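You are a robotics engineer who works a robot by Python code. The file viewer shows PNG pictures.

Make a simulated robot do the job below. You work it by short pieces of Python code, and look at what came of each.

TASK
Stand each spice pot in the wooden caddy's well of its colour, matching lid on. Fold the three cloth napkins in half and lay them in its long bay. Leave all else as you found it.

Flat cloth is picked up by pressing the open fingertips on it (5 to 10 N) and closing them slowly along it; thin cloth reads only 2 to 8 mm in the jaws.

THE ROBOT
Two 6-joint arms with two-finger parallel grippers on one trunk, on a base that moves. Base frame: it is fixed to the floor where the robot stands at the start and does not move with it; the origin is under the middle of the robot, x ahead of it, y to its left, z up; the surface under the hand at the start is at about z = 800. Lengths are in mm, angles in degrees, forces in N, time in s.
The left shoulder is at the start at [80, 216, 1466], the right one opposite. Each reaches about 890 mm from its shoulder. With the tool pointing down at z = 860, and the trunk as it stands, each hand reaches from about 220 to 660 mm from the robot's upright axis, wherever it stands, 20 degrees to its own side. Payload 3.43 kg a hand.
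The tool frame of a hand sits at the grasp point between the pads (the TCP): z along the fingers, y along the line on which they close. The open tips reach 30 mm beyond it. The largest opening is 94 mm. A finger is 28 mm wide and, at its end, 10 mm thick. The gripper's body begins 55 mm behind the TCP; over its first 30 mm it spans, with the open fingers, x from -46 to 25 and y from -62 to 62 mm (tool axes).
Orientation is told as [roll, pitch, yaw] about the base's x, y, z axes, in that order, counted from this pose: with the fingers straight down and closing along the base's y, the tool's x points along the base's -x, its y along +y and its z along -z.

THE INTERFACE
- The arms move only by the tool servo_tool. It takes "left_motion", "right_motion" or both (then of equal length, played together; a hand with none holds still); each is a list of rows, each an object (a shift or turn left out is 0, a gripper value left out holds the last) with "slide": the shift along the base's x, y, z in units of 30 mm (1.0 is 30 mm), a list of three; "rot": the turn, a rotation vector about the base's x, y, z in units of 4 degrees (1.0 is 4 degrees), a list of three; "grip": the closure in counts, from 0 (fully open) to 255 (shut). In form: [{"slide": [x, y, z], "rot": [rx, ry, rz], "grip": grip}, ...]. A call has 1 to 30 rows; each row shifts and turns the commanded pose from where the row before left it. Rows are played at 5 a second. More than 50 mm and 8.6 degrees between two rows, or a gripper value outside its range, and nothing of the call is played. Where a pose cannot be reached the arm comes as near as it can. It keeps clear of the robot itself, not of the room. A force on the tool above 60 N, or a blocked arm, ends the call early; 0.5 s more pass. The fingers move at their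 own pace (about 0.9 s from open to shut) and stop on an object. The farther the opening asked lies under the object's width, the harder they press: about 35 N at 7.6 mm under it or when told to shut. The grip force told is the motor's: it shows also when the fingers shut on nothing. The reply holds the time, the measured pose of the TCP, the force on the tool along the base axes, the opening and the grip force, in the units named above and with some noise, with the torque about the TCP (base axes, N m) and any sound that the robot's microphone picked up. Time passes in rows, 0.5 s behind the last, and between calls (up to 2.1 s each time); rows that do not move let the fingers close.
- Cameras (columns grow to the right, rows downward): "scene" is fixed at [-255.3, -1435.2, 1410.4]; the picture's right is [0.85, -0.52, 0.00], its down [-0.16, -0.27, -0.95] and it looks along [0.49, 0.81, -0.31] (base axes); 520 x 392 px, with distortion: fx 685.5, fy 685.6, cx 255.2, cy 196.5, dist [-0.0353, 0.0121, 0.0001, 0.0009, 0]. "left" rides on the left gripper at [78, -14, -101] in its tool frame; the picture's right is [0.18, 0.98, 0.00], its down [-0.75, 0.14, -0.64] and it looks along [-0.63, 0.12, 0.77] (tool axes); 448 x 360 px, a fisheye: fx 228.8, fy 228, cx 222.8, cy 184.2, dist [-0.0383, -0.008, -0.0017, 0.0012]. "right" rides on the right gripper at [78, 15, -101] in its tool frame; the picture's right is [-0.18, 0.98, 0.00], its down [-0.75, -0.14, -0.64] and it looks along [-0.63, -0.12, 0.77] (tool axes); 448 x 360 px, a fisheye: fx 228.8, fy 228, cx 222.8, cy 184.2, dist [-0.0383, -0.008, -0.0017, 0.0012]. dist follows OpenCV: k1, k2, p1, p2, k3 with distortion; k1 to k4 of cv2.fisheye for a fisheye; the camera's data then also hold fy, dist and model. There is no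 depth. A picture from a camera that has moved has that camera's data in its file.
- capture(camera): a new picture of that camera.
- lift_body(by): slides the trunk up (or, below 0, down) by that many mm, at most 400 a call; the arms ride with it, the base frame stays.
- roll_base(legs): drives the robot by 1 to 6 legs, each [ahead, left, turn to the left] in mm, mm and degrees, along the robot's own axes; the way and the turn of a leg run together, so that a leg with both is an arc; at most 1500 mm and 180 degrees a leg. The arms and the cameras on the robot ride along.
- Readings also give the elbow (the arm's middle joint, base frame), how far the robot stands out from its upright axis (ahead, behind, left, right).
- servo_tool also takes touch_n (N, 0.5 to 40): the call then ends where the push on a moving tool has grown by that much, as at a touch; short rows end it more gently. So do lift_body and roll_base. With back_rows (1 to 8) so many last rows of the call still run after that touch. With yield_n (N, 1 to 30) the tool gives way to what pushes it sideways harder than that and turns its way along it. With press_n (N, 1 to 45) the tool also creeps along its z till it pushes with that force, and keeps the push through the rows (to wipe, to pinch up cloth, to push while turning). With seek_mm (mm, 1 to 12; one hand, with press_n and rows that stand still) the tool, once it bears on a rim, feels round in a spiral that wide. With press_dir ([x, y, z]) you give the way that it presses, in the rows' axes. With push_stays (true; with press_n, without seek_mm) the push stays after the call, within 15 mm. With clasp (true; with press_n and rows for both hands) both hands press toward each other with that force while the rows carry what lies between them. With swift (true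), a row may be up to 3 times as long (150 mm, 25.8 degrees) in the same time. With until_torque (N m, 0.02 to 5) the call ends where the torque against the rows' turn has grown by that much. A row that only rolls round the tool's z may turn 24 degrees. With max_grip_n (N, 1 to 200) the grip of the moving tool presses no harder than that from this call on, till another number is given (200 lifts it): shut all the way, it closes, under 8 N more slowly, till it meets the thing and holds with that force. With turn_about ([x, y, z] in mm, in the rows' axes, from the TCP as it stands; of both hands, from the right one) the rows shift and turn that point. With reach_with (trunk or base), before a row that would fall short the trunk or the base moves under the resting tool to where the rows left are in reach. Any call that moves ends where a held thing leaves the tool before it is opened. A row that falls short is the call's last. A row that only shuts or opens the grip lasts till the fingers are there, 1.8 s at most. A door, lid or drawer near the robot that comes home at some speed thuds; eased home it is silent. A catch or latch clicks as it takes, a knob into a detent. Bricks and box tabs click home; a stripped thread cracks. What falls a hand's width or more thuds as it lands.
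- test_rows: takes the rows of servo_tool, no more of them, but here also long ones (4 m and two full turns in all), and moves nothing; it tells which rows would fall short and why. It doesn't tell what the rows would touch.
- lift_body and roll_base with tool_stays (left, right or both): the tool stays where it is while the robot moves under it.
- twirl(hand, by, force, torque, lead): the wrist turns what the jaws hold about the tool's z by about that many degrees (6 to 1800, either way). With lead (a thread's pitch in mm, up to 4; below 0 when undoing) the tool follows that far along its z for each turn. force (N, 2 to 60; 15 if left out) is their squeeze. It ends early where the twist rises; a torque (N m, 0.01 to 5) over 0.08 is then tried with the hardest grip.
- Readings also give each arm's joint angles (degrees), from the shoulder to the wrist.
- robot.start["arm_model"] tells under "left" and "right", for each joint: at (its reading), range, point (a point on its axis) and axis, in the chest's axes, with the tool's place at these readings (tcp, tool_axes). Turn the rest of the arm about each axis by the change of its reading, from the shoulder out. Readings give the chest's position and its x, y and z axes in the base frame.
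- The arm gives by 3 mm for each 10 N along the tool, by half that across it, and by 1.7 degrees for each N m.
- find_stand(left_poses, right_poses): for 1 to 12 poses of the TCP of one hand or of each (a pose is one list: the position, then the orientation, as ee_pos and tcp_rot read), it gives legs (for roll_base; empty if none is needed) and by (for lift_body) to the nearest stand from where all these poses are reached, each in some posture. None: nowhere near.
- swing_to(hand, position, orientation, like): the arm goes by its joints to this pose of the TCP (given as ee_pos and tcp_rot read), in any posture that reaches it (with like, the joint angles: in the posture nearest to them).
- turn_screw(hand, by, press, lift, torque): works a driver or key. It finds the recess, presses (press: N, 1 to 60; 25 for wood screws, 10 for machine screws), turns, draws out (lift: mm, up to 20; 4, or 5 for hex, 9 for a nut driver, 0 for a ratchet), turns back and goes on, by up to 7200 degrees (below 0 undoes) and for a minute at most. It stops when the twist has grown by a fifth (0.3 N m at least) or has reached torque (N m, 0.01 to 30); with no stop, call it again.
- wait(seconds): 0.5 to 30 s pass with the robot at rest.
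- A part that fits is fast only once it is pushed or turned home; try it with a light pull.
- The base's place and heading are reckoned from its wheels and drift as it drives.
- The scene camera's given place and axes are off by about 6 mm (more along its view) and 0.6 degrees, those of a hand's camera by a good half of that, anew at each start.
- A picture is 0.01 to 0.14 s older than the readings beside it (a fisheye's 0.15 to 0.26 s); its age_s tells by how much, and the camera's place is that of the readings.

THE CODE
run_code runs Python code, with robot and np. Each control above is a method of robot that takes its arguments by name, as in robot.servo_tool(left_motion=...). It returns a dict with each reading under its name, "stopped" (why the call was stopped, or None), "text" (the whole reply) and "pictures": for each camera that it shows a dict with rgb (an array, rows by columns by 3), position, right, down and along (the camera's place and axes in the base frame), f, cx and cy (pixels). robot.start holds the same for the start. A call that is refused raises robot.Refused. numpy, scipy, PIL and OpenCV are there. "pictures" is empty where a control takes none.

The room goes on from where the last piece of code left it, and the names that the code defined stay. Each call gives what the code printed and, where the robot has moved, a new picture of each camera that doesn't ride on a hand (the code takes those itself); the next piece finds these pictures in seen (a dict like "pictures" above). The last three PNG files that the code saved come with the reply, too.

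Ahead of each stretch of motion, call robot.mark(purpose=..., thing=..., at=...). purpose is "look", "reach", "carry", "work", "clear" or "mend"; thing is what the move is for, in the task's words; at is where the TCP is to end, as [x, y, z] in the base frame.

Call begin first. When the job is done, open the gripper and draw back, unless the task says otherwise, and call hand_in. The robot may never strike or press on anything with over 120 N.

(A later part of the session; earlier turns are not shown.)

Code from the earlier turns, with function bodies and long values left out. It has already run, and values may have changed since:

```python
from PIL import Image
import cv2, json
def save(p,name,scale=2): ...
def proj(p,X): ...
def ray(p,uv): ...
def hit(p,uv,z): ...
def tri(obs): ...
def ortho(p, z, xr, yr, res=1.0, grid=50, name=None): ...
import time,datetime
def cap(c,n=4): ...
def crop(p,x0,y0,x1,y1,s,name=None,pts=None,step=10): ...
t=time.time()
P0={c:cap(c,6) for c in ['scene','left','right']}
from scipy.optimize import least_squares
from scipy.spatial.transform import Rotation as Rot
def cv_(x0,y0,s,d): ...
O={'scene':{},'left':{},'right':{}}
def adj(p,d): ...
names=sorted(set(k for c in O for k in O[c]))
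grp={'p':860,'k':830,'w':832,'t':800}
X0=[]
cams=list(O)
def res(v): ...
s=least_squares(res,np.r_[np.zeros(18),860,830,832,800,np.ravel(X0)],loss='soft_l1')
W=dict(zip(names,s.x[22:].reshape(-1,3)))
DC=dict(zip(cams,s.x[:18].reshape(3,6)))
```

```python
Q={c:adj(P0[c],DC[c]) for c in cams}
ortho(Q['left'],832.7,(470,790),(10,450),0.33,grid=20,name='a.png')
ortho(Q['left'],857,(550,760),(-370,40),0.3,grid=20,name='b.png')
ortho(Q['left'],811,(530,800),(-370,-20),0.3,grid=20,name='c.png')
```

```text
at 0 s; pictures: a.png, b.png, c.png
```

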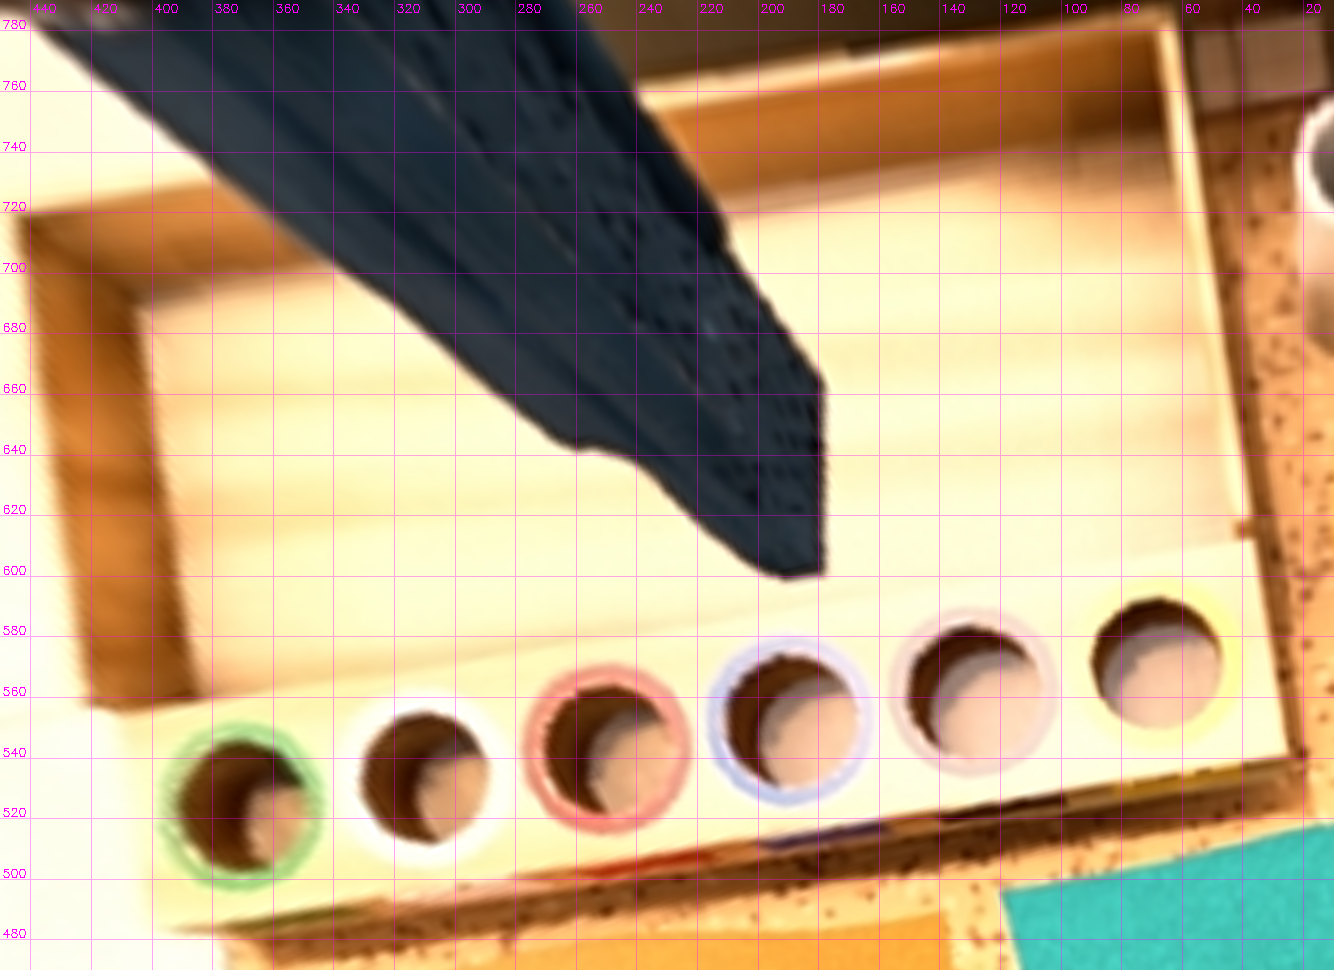

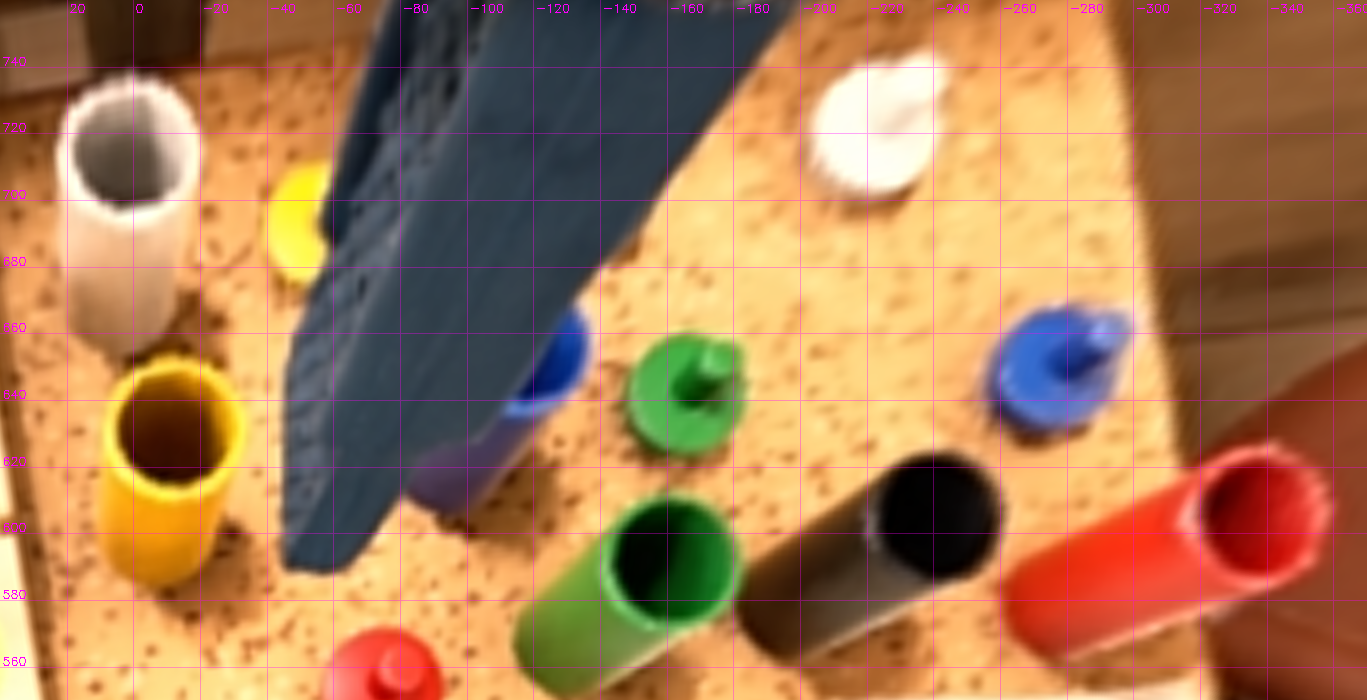

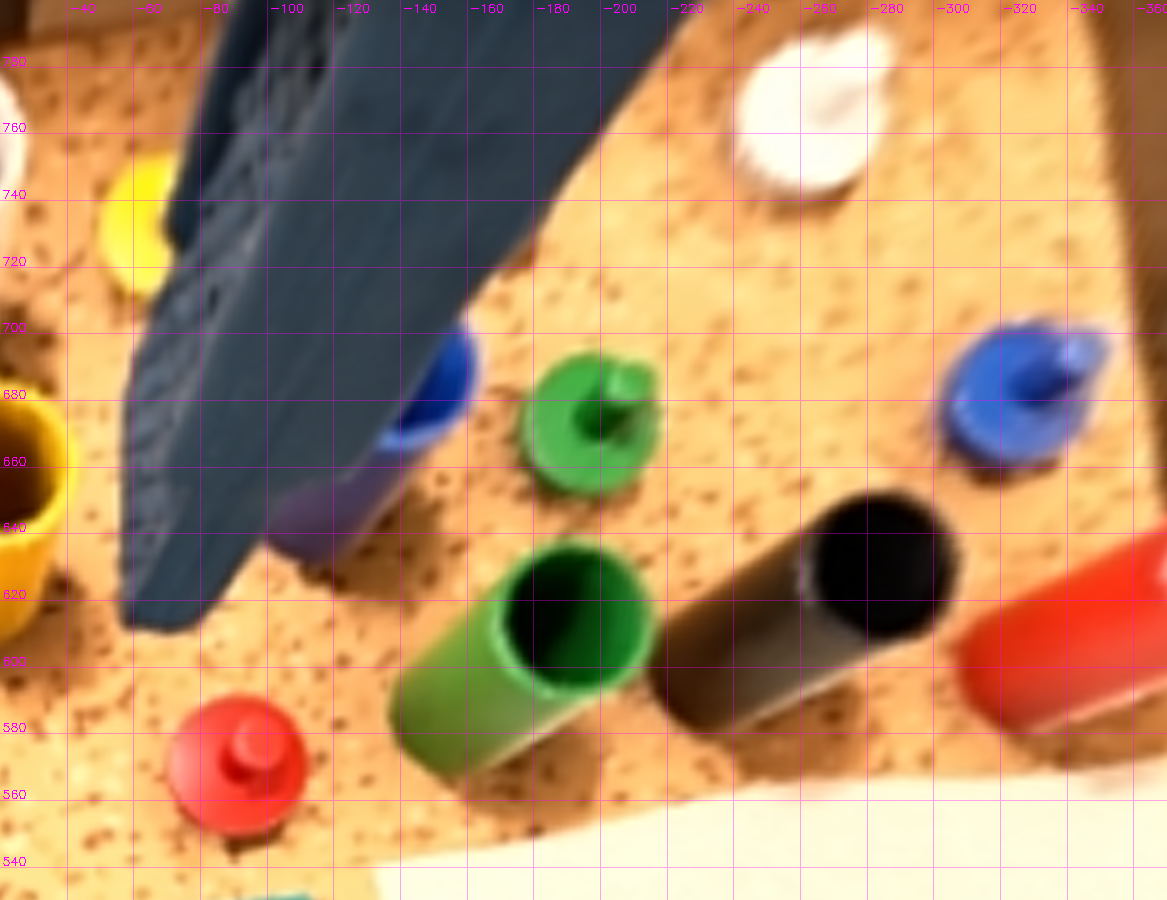

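```python
save(P0['left'],'a.png',3);save(P0['right'],'b.png',3)
for z in (950,1000,1050,1100):
    print(z,[np.round(hit(Q['scene'],uv,z)) for uv in [(281,126),(519,178),(478,88.5)]])
print([np.round(hit(Q['scene'],uv,800)) for uv in [(61.5,208.5),(424,244),(247.5,315)]])
print(np.round(hit(Q['scene'],(284,351),0)))
```

```text
950 [array([897., 343., 950.]), array([1049., -440.,  950.]), array([1960.,  500.,  950.])]
1000 [array([ 772.,  150., 1000.]), array([ 907., -548., 1000.]), array([1720.,  290., 1000.])]
1050 [array([ 646.,  -43., 1050.]), array([ 766., -656., 1050.]), array([1479.,   80., 1050.])]
1100 [array([ 521., -236., 1100.]), array([ 624., -764., 1100.]), array([1238., -130., 1100.])]
[array([194., 370., 800.]), array([ 845., -354.,  800.]), array([ 317., -435.,  800.])]
[1039.  541.    0.]
at 0 s; pictures: a.png, b.png
```

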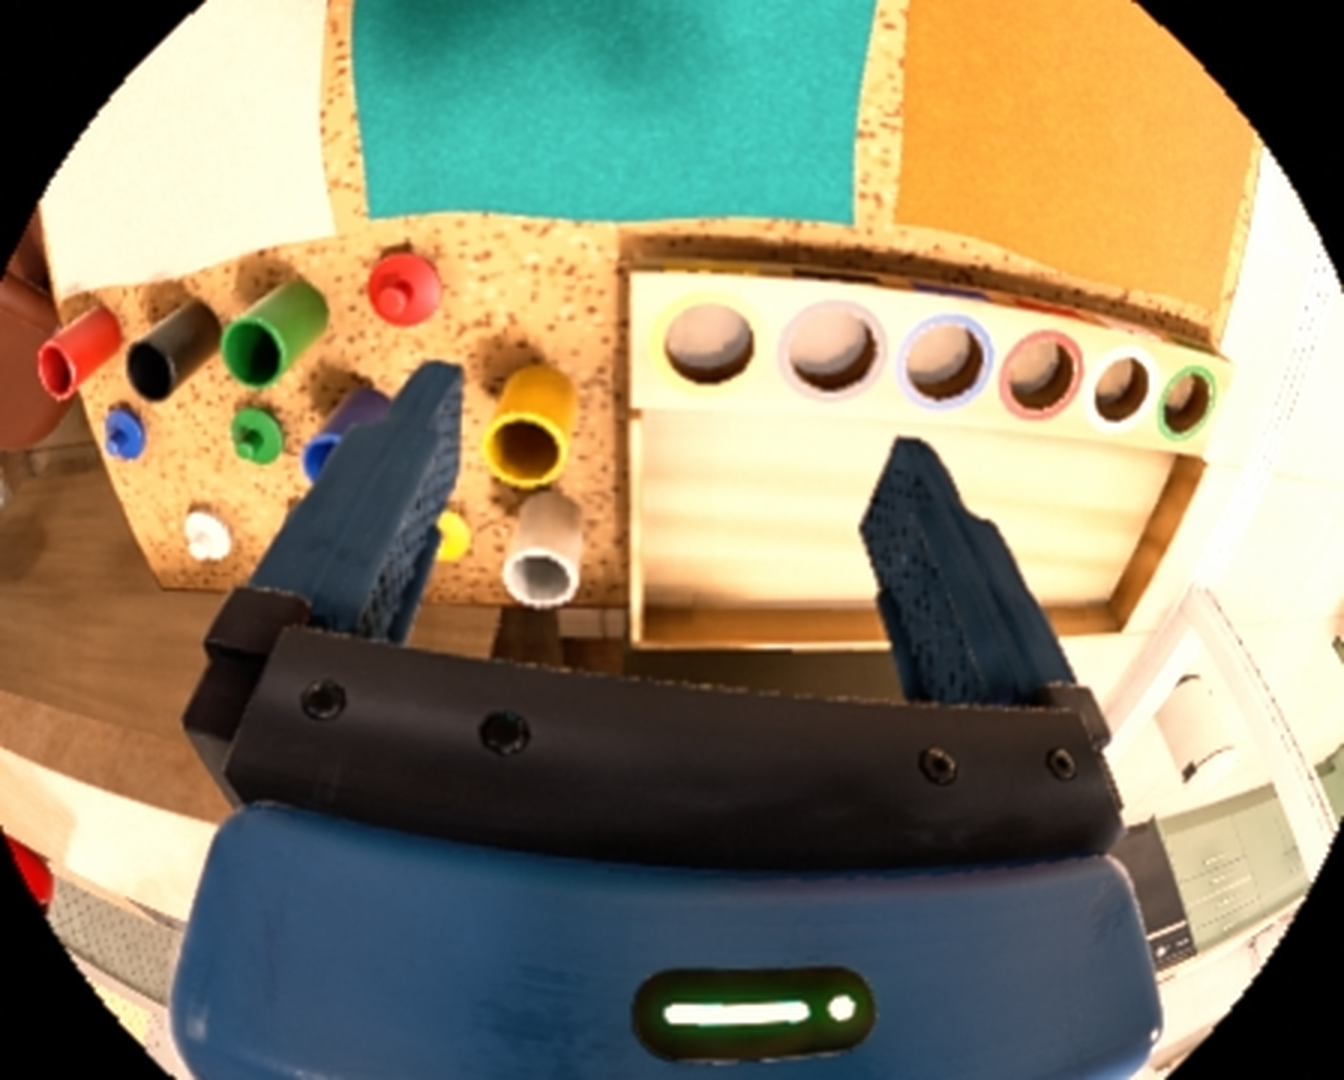

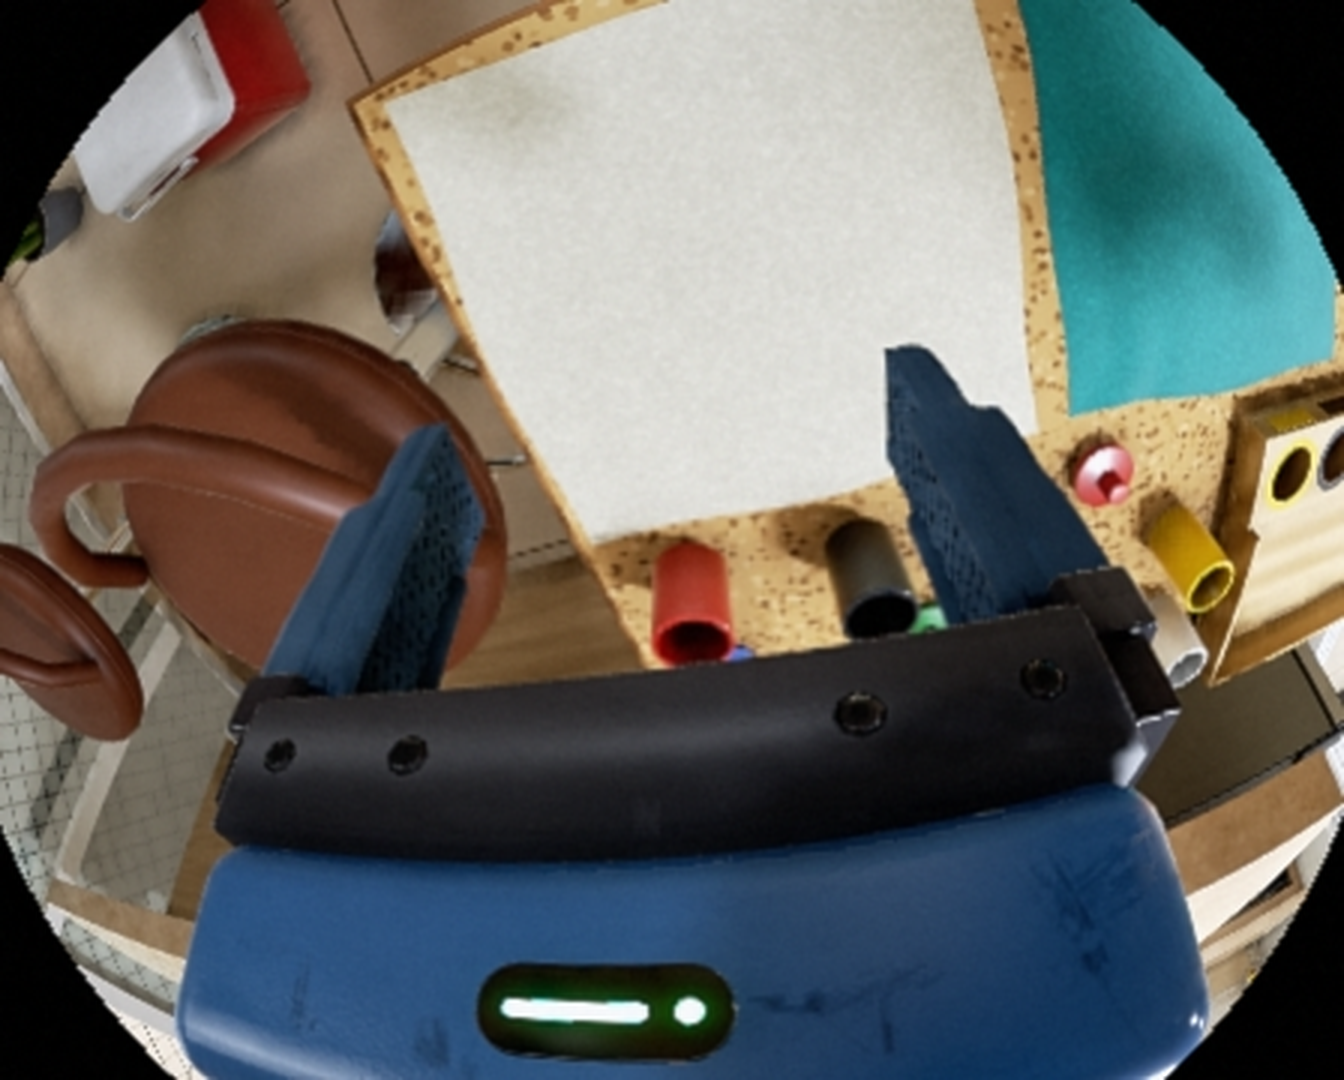

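```python
for z in (880,900,920,950,1000):
    print(z,'scene',[np.round(hit(Q['scene'],uv,z)[:2]) for uv in [(281,126),(519,178)]],
      'left',[np.round(hit(Q['left'],np.array(uv)/3,z)[:2]) for uv in [(5,748),(215,820)]],
      'right',[np.round(hit(Q['right'],np.array(uv)/3,z)[:2]) for uv in [(1195,895),(1338,808),(55,907),(175,953)]])
def rowsto(d,rot=(0,0,0)): return [{'slide':list(np.array(d)/30.),'rot':list(np.array(rot)/4.)}]
cur={'left':np.array([530.3,39.5,1039.1]),'right':np.array([428.9,-313.5,987.0])}
for h,t in [('right',(765,-262,846)),('right',(713,2,870)),('right',(523,369,870)),('left',(603,-335,870))]:
    r=robot.test_rows(**{h+'_motion':rowsto(np.array(t)-cur[h])});print(h,t,r['text'])
```

```text
880 scene [array([1072.,  614.]), array([1248., -288.])] left [array([1234., -865.]), array([1145., -366.])] right [array([1453.,  419.]), array([1385.,  805.]), array([ 2013., -3311.]), array([ 1709., -1953.])]
900 scene [array([1022.,  536.]), array([1191., -332.])] left [array([1174., -797.]), array([1092., -336.])] right [array([1347.,  349.]), array([1286.,  698.]), array([ 1853., -3020.]), array([ 1579., -1793.])]
920 scene [array([972., 459.]), array([1134., -375.])] left [array([1114., -728.]), array([1038., -305.])] right [array([1241.,  280.]), array([1186.,  592.]), array([ 1693., -2730.]), array([ 1448., -1634.])]
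950 scene [array([897., 343.]), array([1049., -440.])] left [array([1023., -625.]), array([ 958., -260.])] right [array([1082.,  176.]), array([1037.,  432.]), array([ 1453., -2294.]), array([ 1252., -1395.])]
1000 scene [array([772., 150.]), array([ 907., -548.])] left [array([ 873., -454.]), array([ 825., -185.])] right [array([817.,   3.]), array([788., 166.]), array([ 1053., -1568.]), array([ 925., -996.])]
right (765, -262, 846) right hand would fall short: row 1 (row 1: the arm is stretched; short by 122.0 mm and 0.0 degrees; no clear posture reaches the last pose from here; it does with the base 71.0 mm ahead and 71.0 to the left and the trunk moved by -300.0; with reach_with the robot looks for a place from which the rows are in reach)
right (713, 2, 870) right hand would fall short: row 1 (row 1: the arm is stretched; short by 108.0 mm and 0.0 degrees; the last pose is in reach with the trunk moved by -250.0 mm; with reach_with the robot looks for a place from which the rows are in reach)
right (523, 369, 870) right hand would fall short: row 1 (row 1: the arm would meet the other arm; short by 407.0 mm and 0.0 degrees; no clear posture reaches the last pose from here; it does with the base 0.0 mm ahead and 450.0 to the left; with reach_with the robot looks for a place from which the rows are in reach)
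left (603, -335, 870) left hand would fall short: row 1 (row 1: the arm is stretched; short by 203.0 mm and 0.0 degrees; no clear posture reaches the last pose from here; it does with the base 141.0 mm ahead and -141.0 to the left and the trunk moved by -150.0; with reach_with the robot looks for a place from which the rows are in reach)
at 0 s; pictures: scene
```

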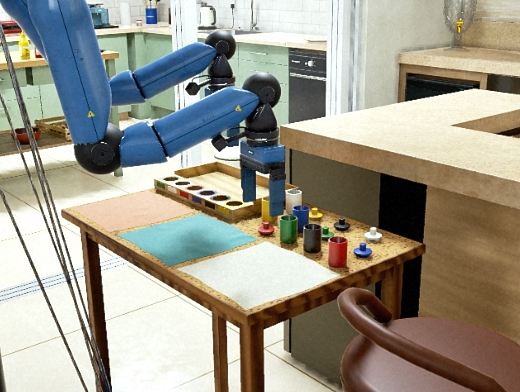

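```python
R0=np.diag([-1.,1,-1])
def Rm(rpy): return Rot.from_euler('xyz',rpy,degrees=True).as_matrix()@R0
def rpy(R): return Rot.from_matrix(R@R0).as_euler('xyz',degrees=True)
AM=robot.start['arm_model']
JI=[0,1,3,4,5,6]
def fk(h,q,full=False):
    m=AM[h];R=np.eye(3);t=np.zeros(3);pts=[]
    for i,qi in zip(JI,q):
        a=np.array(m['axis'][i]);a=a/np.linalg.norm(a);p=np.array(m['point'][i])
        pts.append(R@p+t)
        Ri=Rot.from_rotvec(a*np.radians(qi-m['at'][i])).as_matrix()
        t=t+R@(p-Ri@p);R=R@Ri
    T=np.array(m['tool_axes']).T
    if full: return R@np.array(m['tcp'])+t,R@T,pts
    return R@np.array(m['tcp'])+t,R@T
def ik(h,pos,R,base=(0,0,0),cz=1465.7,q0=None):
    Rb=Rot.from_euler('z',base[2],degrees=True).as_matrix()
    p=Rb.T@(np.array(pos,float)-[base[0],base[1],cz]);Rt=Rb.T@R
    m=AM[h]
    if q0 is None:
        sh=np.array(m['point'][0]);hd=np.degrees(np.arctan2(p[1]-sh[1],p[0]-sh[0]));yw=rpy(Rt)[2]
        sg=1 if h=='left' else -1
        q0=[sg*hd,30,70,0,-95,sg*(yw-hd)]
    lo=np.array([m['range'][i][0] for i in JI]);hi=np.array([m['range'][i][1] for i in JI])
    def f(q):
        x,Rq=fk(h,q);return np.r_[x-p,200*Rot.from_matrix(Rq@Rt.T).as_rotvec()]
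    s=least_squares(f,np.clip(q0,lo+.1,hi-.1),bounds=(lo,hi))
    el=Rb@fk(h,s.x,True)[2][2]+[base[0],base[1],cz]
    return np.round(s.x),round(float(np.linalg.norm(s.fun)),1),np.round(el)
cols=['yellow','black','blue','red','white','green']
for base,cz in [((60,10,9),1290),((100,0,9),1320),((100,-30,15),1320),((0,0,20),1260)]:
    print(base,cz)
    for n,p,yw in [('klidw',(766,-262,844),5),('klidy',(732,-69,844),11),('potw',(713,2,865),11),('klidr',(570,-91,844),11),('klidr hi',(570,-91,950),11),('potg hi',(590,-160,950),11),('wellg',(523,369,868),55),('wellg hi',(523,369,950),55),('welly hi',(570,68,950),30)]:
        print('  ',n,ik('right',p,Rm([0,-15,yw]),base,cz))
print(ik('left',(300,470,1000),Rm([0,0,-81])))
```

```text
(60, 10, 9) 1290
   klidw (array([ 17.,  33.,  70.,   3., -88., -13.]), 0.0, array([ 399., -222., 1006.]))
   klidy (array([ -3.,  28.,  78.,  -0., -91.,   1.]), 0.0, array([ 372., -147.,  989.]))
   potw (array([-11.,  29.,  80.,  -2., -95.,   9.]), 0.0, array([ 369., -117.,  992.]))
   klidr (array([  -5.,    3.,  114.,   -1., -102.,    3.]), 0.0, array([ 228., -176.,  930.]))
   klidr hi (array([  -6.,    9.,  126.,   -1., -115.,    3.]), 18.6, array([ 261., -168.,  938.]))
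   potg hi (array([   6.,   10.,  124.,    2., -115.,   -6.]), 17.5, array([ 273., -185.,  940.]))
   wellg (array([-49.,  46.,  50.,  -1., -82.,   3.]), 0.0, array([ 324.,   54., 1066.]))
   wellg hi (array([-49.,  48.,  61.,  -1., -94.,   3.]), 0.0, array([ 328.,   61., 1077.]))
   welly hi (array([ -24.,   19.,  112.,   -1., -115.,    3.]), 6.4, array([ 302., -105.,  961.]))
(100, 0, 9) 1320
   klidw (array([ 17.,  25.,  78.,   3., -88., -12.]), 0.0, array([ 398., -225., 1008.]))
   klidy (array([ -6.,  21.,  84.,  -1., -90.,   3.]), 0.0, array([ 374., -159.,  996.]))
   potw (array([-14.,  23.,  85.,  -3., -93.,  12.]), 0.0, array([ 373., -132., 1000.]))
   klidr (array([ -9.,  -4., 116.,  -2., -97.,   7.]), 0.0, array([ 225., -196.,  956.]))
   klidr hi (array([  -9.,    3.,  129.,   -2., -115.,    6.]), 6.8, array([ 264., -184.,  960.]))
   potg hi (array([   4.,    4.,  128.,    2., -115.,   -5.]), 6.2, array([ 272., -195.,  961.]))
   wellg (array([-53.,  44.,  50.,  -2., -79.,   7.]), 0.0, array([ 343.,   44., 1083.]))
   wellg hi (array([-53.,  45.,  62.,  -2., -92.,   7.]), 0.0, array([ 345.,   48., 1089.]))
   welly hi (array([ -29.,   14.,  115.,   -2., -114.,    7.]), 0.0, array([ 310., -124.,  978.]))
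(100, -30, 15) 1320
   klidw (array([ 21.,  21.,  84.,   3., -90., -10.]), 0.0, array([ 398., -235.,  996.]))
   klidy (array([ -2.,  19.,  87.,  -2., -91.,   6.]), 0.0, array([ 379., -172.,  989.]))
   potw (array([-11.,  21.,  88.,  -4., -94.,  14.]), 0.0, array([ 380., -145.,  995.]))
   klidr (array([ -7.,  -6., 118.,  -3., -98.,  10.]), 0.0, array([ 233., -218.,  956.]))
   klidr hi (array([  -7.,    0.,  131.,   -3., -115.,    9.]), 8.1, array([ 270., -202.,  958.]))
   potg hi (array([   6.,    1.,  131.,    1., -115.,   -2.]), 7.4, array([ 274., -211.,  958.]))
   wellg (array([-49.,  45.,  47.,  -2., -77.,  10.]), 0.0, array([ 355.,   38., 1091.]))
   wellg hi (array([-49.,  46.,  60.,  -2., -91.,   9.]), 0.0, array([ 357.,   41., 1095.]))
   welly hi (array([ -27.,   13.,  116.,   -3., -114.,   10.]), 0.0, array([ 323., -138.,  976.]))
(0, 0, 20) 1260
   klidw (array([ 29.,  39.,  66.,   4., -90., -14.]), 0.0, array([ 400., -216., 1000.]))
   klidy (array([ 10.,  33.,  76.,   0., -94.,  -1.]), 0.0, array([ 372., -135.,  975.]))
   potw (array([  2.,  33.,  79.,  -2., -97.,   7.]), 0.0, array([ 368., -104.,  978.]))
   klidr (array([   9.,    8.,  114.,   -0., -107.,    0.]), 0.0, array([ 234., -158.,  906.]))
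   klidr hi (array([   9.,   13.,  125.,   -0., -115.,    0.]), 31.0, array([ 261., -153.,  914.]))
   potg hi (array([  19.,   15.,  122.,    3., -115.,   -8.]), 29.3, array([ 276., -174.,  919.]))
   wellg (array([-36.,  47.,  55.,  -0., -87.,   1.]), 0.0, array([ 312.,   63., 1038.]))
   wellg hi (array([-36.,  50.,  63.,  -0., -98.,   0.]), 0.0, array([ 319.,   73., 1056.]))
   welly hi (array([ -10.,   22.,  112.,    0., -115.,   -0.]), 18.6, array([297., -90., 938.]))
(array([  49.,   -1.,  116.,   -0., -115., -130.]), 0.7, array([ 101.,  240., 1103.]))
at 0 s; pictures: none, as the robot has not moved
```

```python
from scipy.spatial.transform import Slerp
LOG=[]
ST={}
def upd(r):
    for k,v in r.items():
        if k not in('pictures','text'): ST[k]=v
    return r
def pose(h,n=3):
    ps=[];rs=[]
    for i in range(n):
        r=upd(robot.capture(camera=h));ps.append(r[h+'_ee_pos']);rs.append(Rm(r[h+'_tcp_rot']))
    return np.mean(ps,0),Rot.from_matrix(rs).mean().as_matrix()
def brief(r,hs=('left','right')):
    print('t',r['time'],'stopped:',r['stopped'])
    for h in hs:
        print(' ',h,r[h+'_ee_pos'],r[h+'_tcp_rot'],'F',r[h+'_force'],'w',r[h+'_grip_width'],'gf',r[h+'_gripper_force'],'q',r[h+'_joint angles'])
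    extra=[l for l in r['text'].split('\n') if not l.startswith(('left_','right_','time','trunk travel','robot x','stands out','chest'))]
    if extra: print('  ',extra)
def path(p0,Ra,wps,R1=None,v=44,w=7.5,n=None,blend=25,rspan=(0,1),ease=True):
    """smooth rows through waypoints (corners rounded), eased at both ends"""
    pts=[np.array(p0,float)]+[np.array(x,float) for x in wps]
    dense=[pts[0]]
    for i in range(1,len(pts)-1):
        a,b,c=pts[i-1],pts[i],pts[i+1]
        la,lc=np.linalg.norm(a-b),np.linalg.norm(c-b)
        ra=min(blend,la*(0.9 if i==1 else 0.5));rc=min(blend,lc*(0.9 if i==len(pts)-2 else 0.5))
        A=b+(a-b)/la*ra;C=b+(c-b)/lc*rc
        for t in np.linspace(0,1,12): dense.append((1-t)**2*A+2*t*(1-t)*b+t*t*C)
    dense.append(pts[-1]);dense=np.array(dense)
    s=np.r_[0,np.cumsum(np.linalg.norm(np.diff(dense,axis=0),axis=1)+1e-9)];L=s[-1]
    if R1 is None: R1=Ra
    rv=Rot.from_matrix(R1@Ra.T).as_rotvec();ang=np.degrees(np.linalg.norm(rv))
    def prof(n):
        if not ease: return np.arange(n+1)/n
        k=np.array([min(1,(i+0.6)/2.6,(n-1-i+0.45)/3.0) for i in range(n)]);return np.r_[0,np.cumsum(k)]/k.sum()
    def rfrac(u): return np.clip((u-rspan[0])/(rspan[1]-rspan[0]),0,1)
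    if n is None:
        n=1
        while True:
            u=prof(n)
            if np.diff(u).max()*L<=v and np.diff(rfrac(u)).max()*ang<=w: break
            n+=1
    u=prof(n)
    X=np.stack([np.interp(u*L,s,dense[:,i]) for i in range(3)],1);f=rfrac(u)
    return [{'slide':list((X[i+1]-X[i])/30.),'rot':list(np.degrees(rv)*(f[i+1]-f[i])/4.)} for i in range(n)]
def gc(wmm): return int(round(np.clip(255*(1-wmm/94.),0,255)))
pL,RL=pose('left')
rows=path(pL,RL,[(470,330,1030),(345,500,1005)],Rm([0,0,-81]),blend=150)
print(len(rows),robot.test_rows(left_motion=rows)['text'])
```

```text
Traceback (most recent call last):
  File "code10", line 48, in <module>
    pL,RL=pose('left')
          ~~~~^^^^^^^^
  File "code10", line 12, in pose
    r=upd(robot.capture(camera=h));ps.append(r[h+'_ee_pos']);rs.append(Rm(r[h+'_tcp_rot']))
                                             ~^^^^^^^^^^^^^
KeyError: 'left_ee_pos'
at 0 s; pictures: none, as the robot has not moved
```

```python
r=robot.capture(camera='left');print(r.keys(),r['text'])
r=robot.test_rows(left_motion=[{'slide':[0,0.1,0]}]);print(r.keys(),r['text'])
upd(robot.start)
print(ST.keys())
```

```text
dict_keys(['stopped', 'text', 'taken', 'pictures']) taken
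dict_keys(['stopped', 'text', 'every row is in reach', 'pictures']) every row is in reach
dict_keys(['stopped', 'taken', 'time', 'left_ee_pos', 'left_tcp_rot', 'left_force', 'left_wrist_torque', 'left_grip_width', 'left_gripper_force', 'left_joint angles', 'left_elbow', 'right_ee_pos', 'right_tcp_rot', 'right_force', 'right_wrist_torque', 'right_grip_width', 'right_gripper_force', 'right_joint angles', 'right_elbow', 'trunk travel left (down, up)', 'robot x, y, heading', 'stands out', 'chest position', 'chest axes', 'arm_model'])
at 0 s; pictures: scene
```

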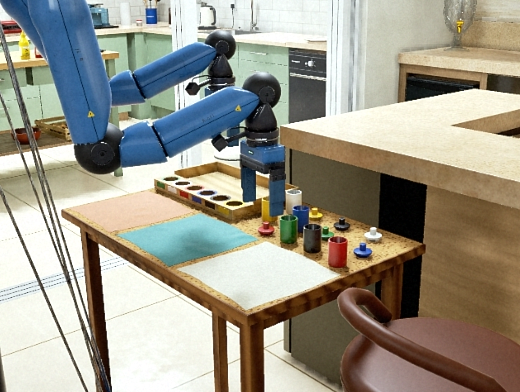

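```python
for i in range(3):
    p=robot.capture(camera='left')['pictures']['left'];print(p['position'],p['along'],p['right'])
def pose(h): return np.array(ST[h+'_ee_pos'],float),Rm(ST[h+'_tcp_rot'])
pL,RL=pose('left')
rows=path(pL,RL,[(470,330,1030),(345,500,1005)],Rm([0,0,-81]),blend=150)
t=robot.test_rows(left_motion=rows)['text'];print(len(rows),t)
if t.startswith('every'):
    robot.mark(purpose='clear',thing='left hand, out of the way to the wells',at=[345,500,1005])
    r=upd(robot.servo_tool(left_motion=rows));brief(r)
    L1=cap('left',4);save(L1,'a.png',3)
```

```text
[ 452.5   25.2 1140.1] [ 0.6316  0.1178 -0.7663] [-1.842e-01  9.829e-01 -7.000e-04]
[ 452.5   25.2 1140.1] [ 0.6316  0.1178 -0.7663] [-1.842e-01  9.829e-01 -7.000e-04]
[ 452.5   25.2 1140.1] [ 0.6316  0.1178 -0.7663] [-1.842e-01  9.829e-01 -7.000e-04]
15 left hand would fall short: row 3, 4, 5, 7, 9 (row 3: joint 5 at its end (1 is at the shoulder); short by 31.0 mm and 5.0 degrees; another posture of the arm reaches the last pose; with reach_with the robot looks for a place from which the rows are in reach)
at 0 s; pictures: scene
```

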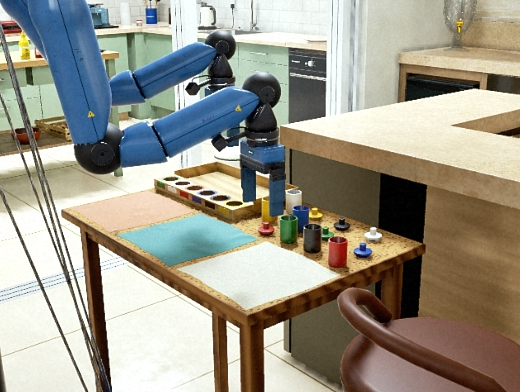

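```python
rows=path(pL,RL,[(530,150,995),(490,380,985),(350,525,985)],Rm([0,0,-81]),blend=150)
t=robot.test_rows(left_motion=rows)['text'];print(len(rows),t)
if t.startswith('every'):
    robot.mark(purpose='clear',thing='left hand, out of the way to the wells',at=[350,525,985])
    r=upd(robot.servo_tool(left_motion=rows));brief(r)
    L1=cap('left',4);save(L1,'a.png',3)
```

```text
16 every row is in reach
t 3.6 stopped: None
  left [349.6, 525.4, 985.1] [-0.2, -0.1, -81.1] F [2.1, -0.8, 0.8] w 94.1 gf 0.1 q [49.0, 10.1, 0.0, 100.0, 0.0, -110.4, -130.0]
  right [429.2, -313.4, 986.7] [0.0, 0.0, 0.0] F [0.1, 0.0, 0.0] w 94.1 gf 0.0 q [15.7, 2.8, 0.0, 109.5, 0.0, -112.3, -15.6]
   ["left joints allow a turn about the tool's z of: [40.0, -300.0]"]
at 4 s; pictures: scene, a.png
```

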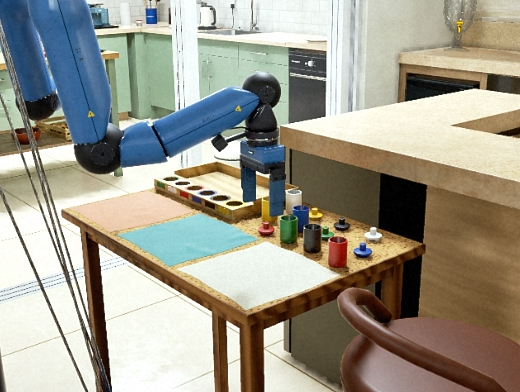

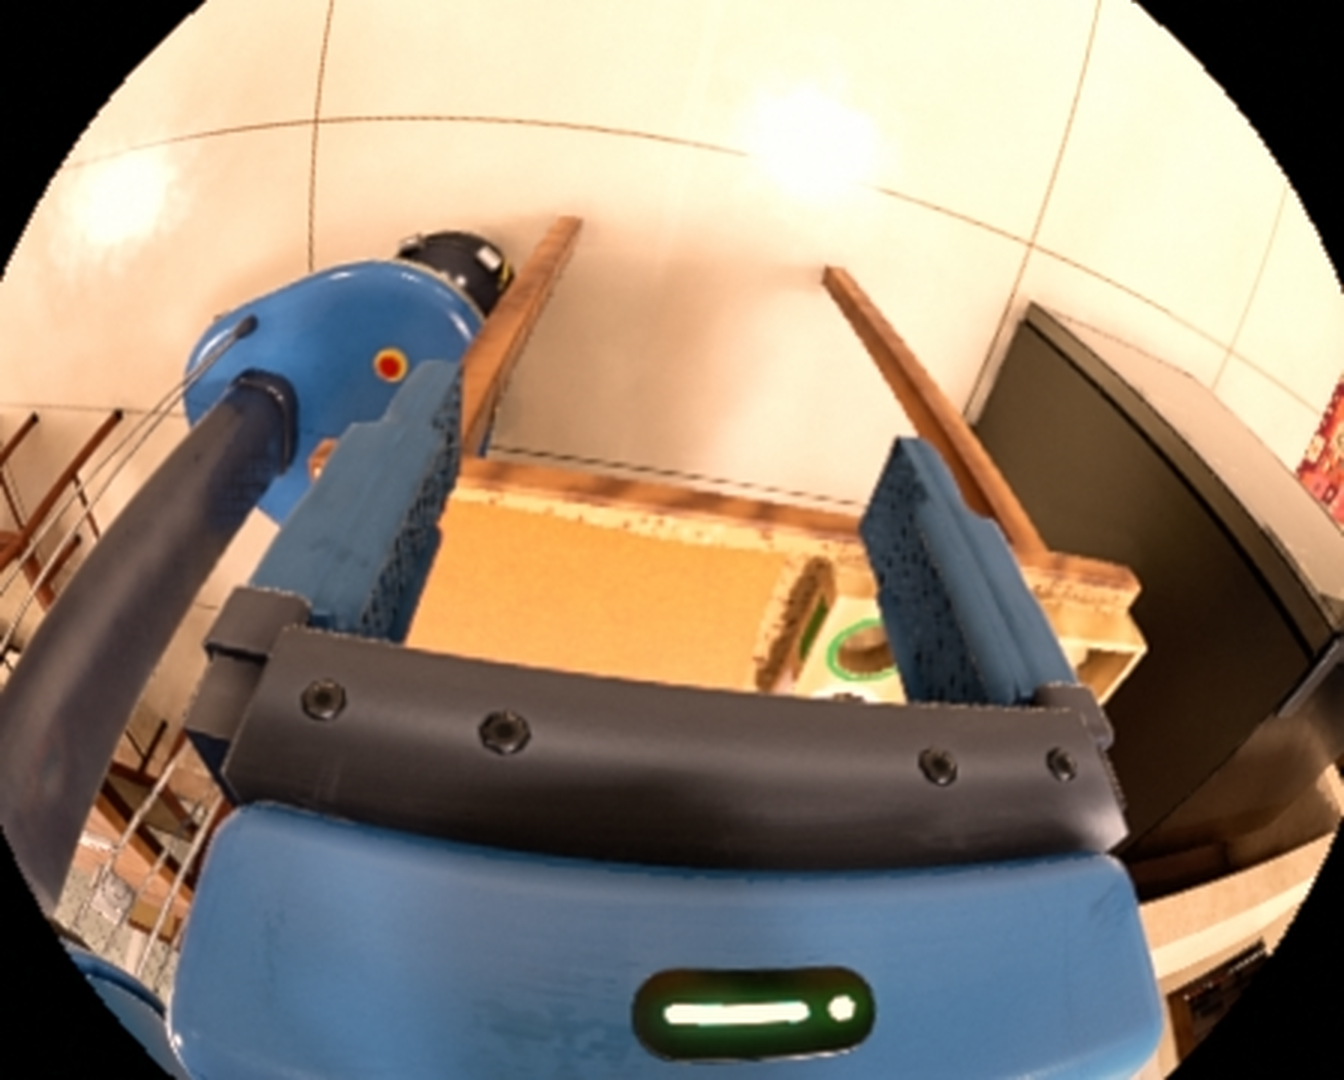

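```python
q=adj(L1,DC['left'])
crop(L1,50,60,210,190,8,'a.png')
ortho(q,0,(-500,1100),(-400,700),1.5,grid=100,name='b.png')
ortho(q,250,(-500,600),(-400,600),1.2,grid=100,name='c.png')
```

```text
at 4 s; pictures: a.png, b.png, c.png
```

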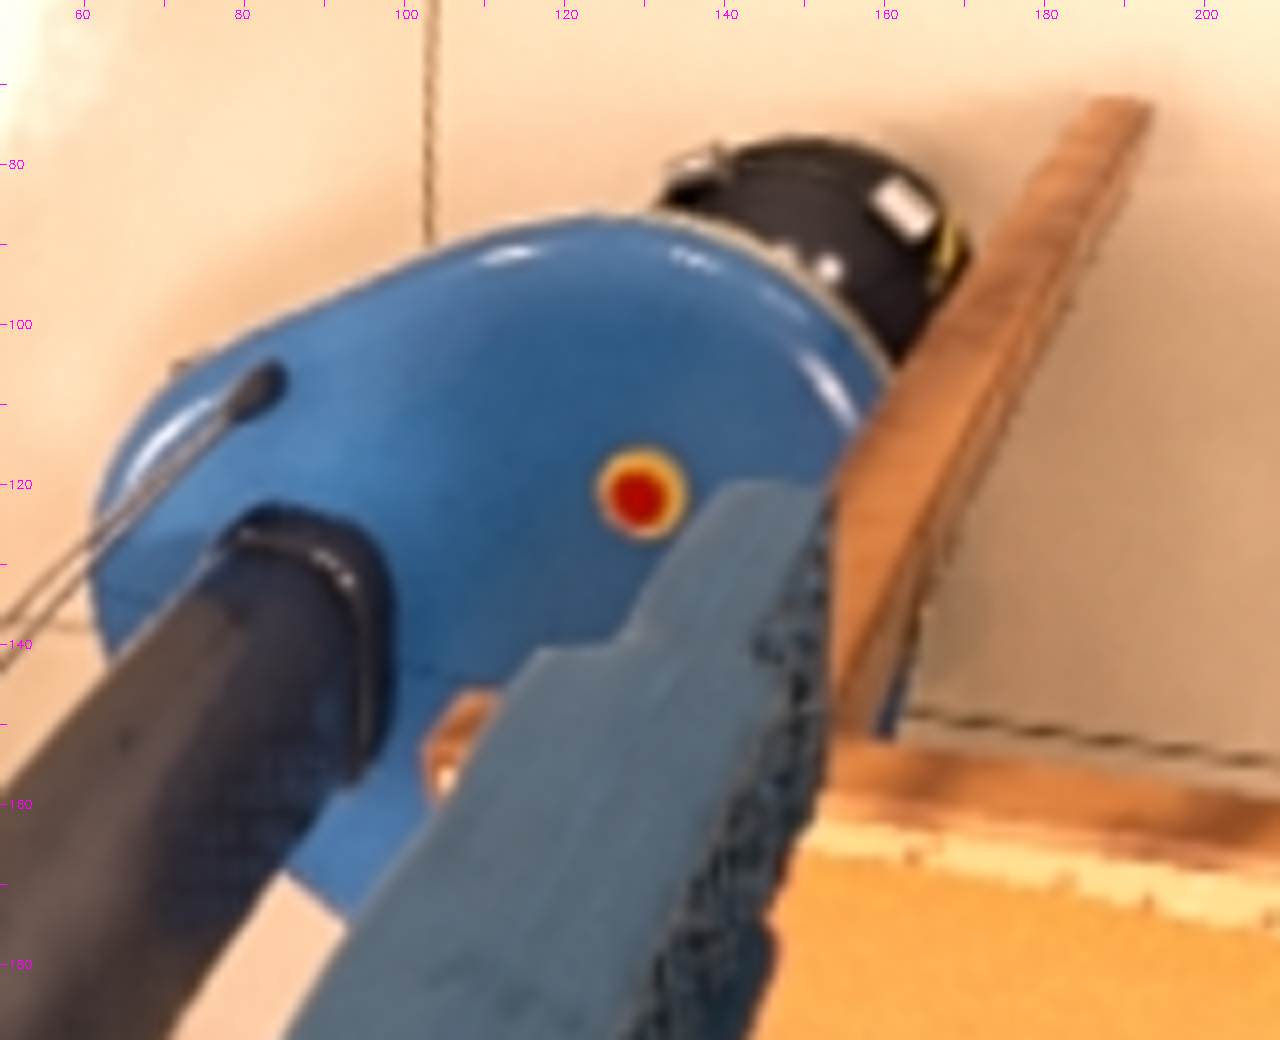

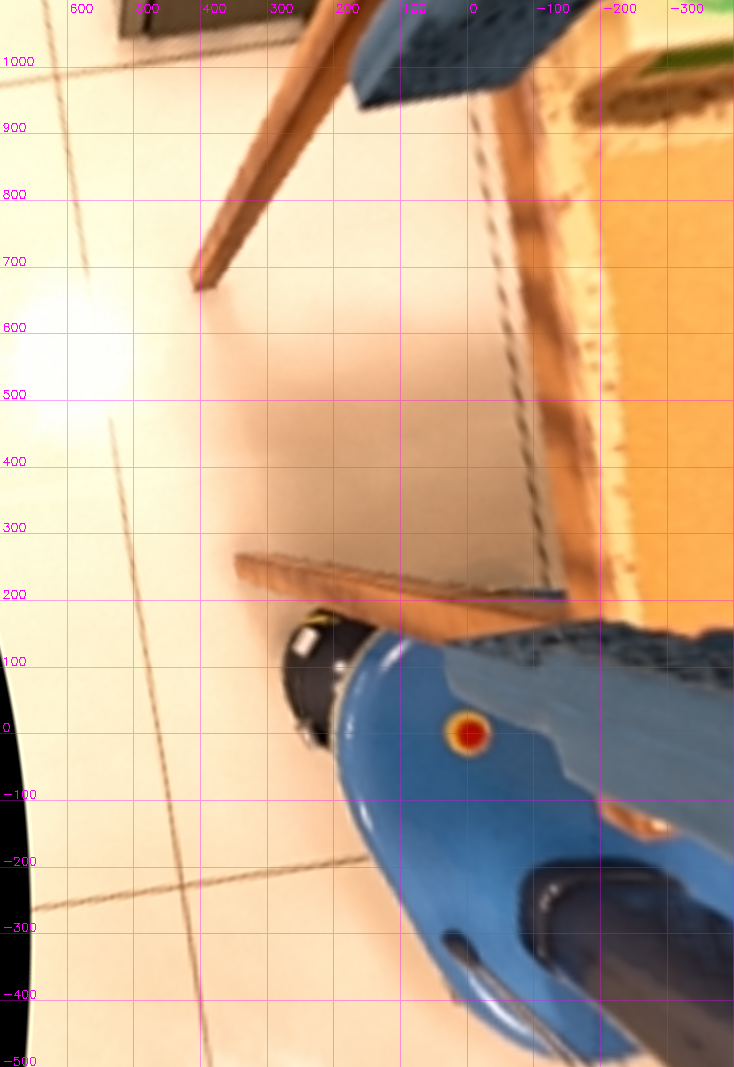

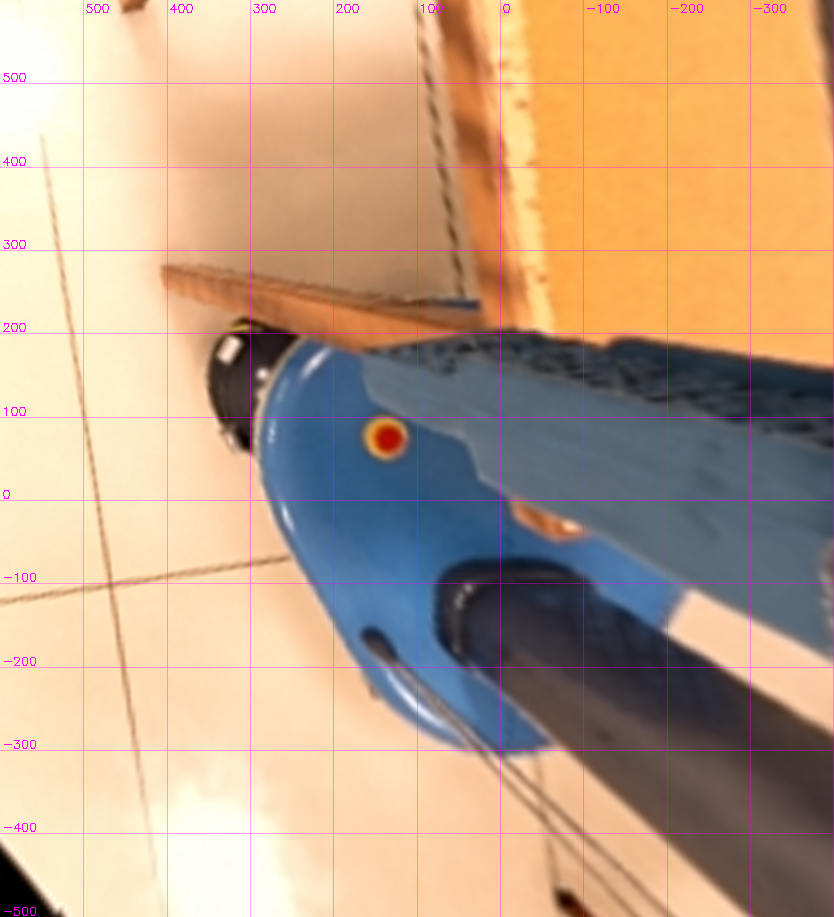

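```python
base=(85,-18,15)
for cz,ln in [(1330,15),(1340,20)]:
    print(cz,ln)
    for n,p,yw in [('klidw',(766,-262,844),5),('klidy',(732,-69,844),11),('potw',(713,2,865),15),('klidr',(570,-91,844),18),('klidr hi',(570,-91,930),18),('potg hi',(590,-160,935),11),('potr',(603,-335,865),-10),('wellg',(523,369,868),60),('wellg hi',(523,369,950),60),('welly hi',(570,68,950),35)]:
        print('  ',n,ik('right',p,Rm([0,-ln,yw]),base,cz))
def cad(x,y,z): 
    a=np.radians(8.95);return np.array([540.6+x*np.cos(a)-y*np.sin(a),24.9+x*np.sin(a)+y*np.cos(a),z])
for cz in (1430,1460):
    print(cz)
    Rl=Rot.from_rotvec(np.radians(-15)*np.array([-0.156,0.988,0])).as_matrix()
    for h,n,p,R in [('right','far',cad(212,125,945),Rl@Rm([0,0,99])),('right','near',cad(97,125,850),Rl@Rm([0,0,99])),('left','far',cad(212,325,945),Rl@Rm([0,0,-81])),('left','near',cad(97,325,850),Rl@Rm([0,0,-81])),
        ('left','peach',(336,356,830),Rm([0,0,-81])),('left','peach hi',(400,366,1000),Rm([0,0,-81])),('right','peach',(367,158,830),Rm([0,0,99])),('left','white',(419,-177,830),Rm([0,0,-81])),('right','white',(450,-375,830),Rm([0,0,99])),('right','white hi',(450,-300,980),Rm([0,0,99]))]:
        print('  ',h,n,ik(h,p,R,base,cz))
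```

```text
1330 15
   klidw (array([ 22.,  24.,  78.,   3., -87., -12.]), 0.0, array([ 397., -228., 1014.]))
   klidy (array([ -0.,  21.,  83.,  -1., -89.,   4.]), 0.0, array([ 374., -163., 1004.]))
   potw (array([ -9.,  22.,  85.,  -2., -92.,   8.]), 0.0, array([ 373., -138., 1008.]))
   klidr (array([ -3.,  -5., 115.,  -0., -95.,   0.]), 0.0, array([ 224., -204.,  966.]))
   klidr hi (array([  -3.,    1.,  126.,   -0., -112.,    0.]), 0.0, array([ 256., -193.,  968.]))
   potg hi (array([   9.,    2.,  126.,    1., -113.,   -4.]), 0.0, array([ 265., -200.,  969.]))
   potr (array([ 35.,   2., 112.,   3., -99.,  -9.]), 0.0, array([ 263., -222.,  969.]))
   wellg (array([-47.,  44.,  47.,  -1., -76.,   2.]), 0.0, array([ 348.,   41., 1096.]))
   wellg hi (array([-47.,  45.,  61.,  -1., -90.,   2.]), 0.0, array([ 349.,   44., 1099.]))
   welly hi (array([ -23.,   13.,  114.,   -1., -112.,    3.]), 0.0, array([ 310., -133.,  985.]))
1340 20
   klidw (array([ 22.,  21.,  80.,   4., -81., -12.]), 0.0, array([ 380., -227., 1015.]))
   klidy (array([ -0.,  17.,  85.,  -2., -82.,   4.]), 0.0, array([ 357., -167., 1006.]))
   potw (array([ -9.,  19.,  87.,  -3., -86.,   9.]), 0.0, array([ 356., -144., 1009.]))
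   klidr (array([ -3.,  -8., 116.,  -0., -88.,   0.]), 0.0, array([ 205., -210.,  976.]))
   klidr hi (array([  -3.,   -3.,  127.,   -0., -104.,    0.]), 0.0, array([ 233., -201.,  976.]))
   potg hi (array([   9.,   -2.,  127.,    2., -105.,   -4.]), 0.0, array([ 241., -203.,  977.]))
   potr (array([ 35.,  -1., 113.,   4., -92., -10.]), 0.0, array([ 244., -215.,  977.]))
   wellg (array([-47.,  40.,  52.,  -1., -72.,   2.]), 0.0, array([ 340.,   26., 1087.]))
   wellg hi (array([-47.,  41.,  65.,  -1., -86.,   2.]), 0.0, array([ 341.,   29., 1090.]))
   welly hi (array([ -23.,    9.,  116.,   -1., -105.,    3.]), 0.0, array([ 293., -146.,  989.]))
1430
   right far (array([-24.,  45.,  42.,  -8., -74., -58.]), 0.0, array([ 435.,  -27., 1199.]))
   right near (array([-31.,  25.,  59.,  -9., -72., -51.]), 0.0, array([ 349.,  -70., 1119.]))
   left far (array([  1.,  36.,  57.,   2., -79., -98.]), 0.0, array([ 341.,  280., 1160.]))
   left near (array([   3.,   16.,   73.,    3.,  -74., -100.]), 0.0, array([ 233.,  253., 1091.]))
   left peach (array([  17.,  -13.,  104.,   -0.,  -91., -113.]), 0.0, array([  67.,  186., 1069.]))
   left peach hi (array([  13.,   -2.,  122.,   -0., -115., -109.]), 20.6, array([ 125.,  221., 1067.]))
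   right peach (array([-53.,   6.,  84.,   0., -90., -31.]), 0.0, array([ 247., -136., 1074.]))
   left white (array([-66.,  26.,  56.,   0., -81., -30.]), 0.0, array([ 225.,   63., 1119.]))
   right white (array([  51.,  -11.,  102.,   -0.,  -91., -135.]), 0.0, array([ 193., -188., 1067.]))
   right white hi (array([  37.,  -15.,  132.,   -0., -115., -121.]), 7.7, array([ 165., -184., 1070.]))
1460
   right far (array([-24.,  48.,  31.,  -8., -66., -57.]), 0.0, array([ 444.,  -20., 1243.]))
   right near (array([-31.,  27.,  50., -10., -65., -50.]), 0.0, array([ 356.,  -62., 1155.]))
   left far (array([  1.,  37.,  50.,   2., -73., -98.]), 0.0, array([ 344.,  281., 1194.]))
   left near (array([   3.,   17.,   66.,    3.,  -68., -100.]), 0.0, array([ 239.,  255., 1124.]))
   left peach (array([  17.,  -12.,   98.,   -0.,  -85., -113.]), 0.0, array([  71.,  189., 1098.]))
   left peach hi (array([  13.,   -2.,  118.,   -0., -115., -109.]), 4.0, array([ 130.,  224., 1097.]))
   right peach (array([-53.,   7.,  77.,   0., -84., -31.]), 0.0, array([ 249., -131., 1105.]))
   left white (array([-66.,  28.,  46.,   0., -74., -30.]), 0.0, array([ 234.,   53., 1158.]))
   right white (array([  51.,  -10.,   95.,   -0.,  -85., -135.]), 0.0, array([ 197., -190., 1097.]))
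   right white hi (array([  37.,  -15.,  127.,   -0., -112., -121.]), 0.0, array([ 164., -184., 1100.]))
at 4 s; pictures: none, as the robot has not moved
```

```python
robot.mark(purpose='reach',thing='spice pots',at=[580,-209,987])
r=upd(robot.roll_base(legs=[[83,-25,15]]));brief(r);print(r['robot x, y, heading'],r['chest position'],r['chest axes'],r['stands out'])
R1=cap('right',4);save(R1,'a.png',3)
L2=cap('left',4);save(L2,'b.png',2)
```

```text
t 5.5 stopped: None
  left [290.9, 584.1, 984.7] [-0.3, 0.0, -66.1] F [-0.7, -0.2, 1.2] w 94.1 gf 0.2 q [48.9, 10.1, 0.0, 100.1, -0.1, -110.3, -129.9]
  right [583.3, -205.6, 986.1] [0.0, 0.1, 14.9] F [0.6, -0.9, -1.8] w 94.1 gf 0.2 q [15.7, 2.8, 0.0, 109.5, 0.0, -112.3, -15.6]
[87.1, -10.8, 15.0] [88.7, -13.0, 1465.7] [[0.9663, 0.2575, -0.0013], [-0.2575, 0.9663, 0.0], [0.0013, 0.0003, 1.0]] [480.0, 410.0, 630.0, 380.0]
at 6 s; pictures: scene, a.png, b.png
```

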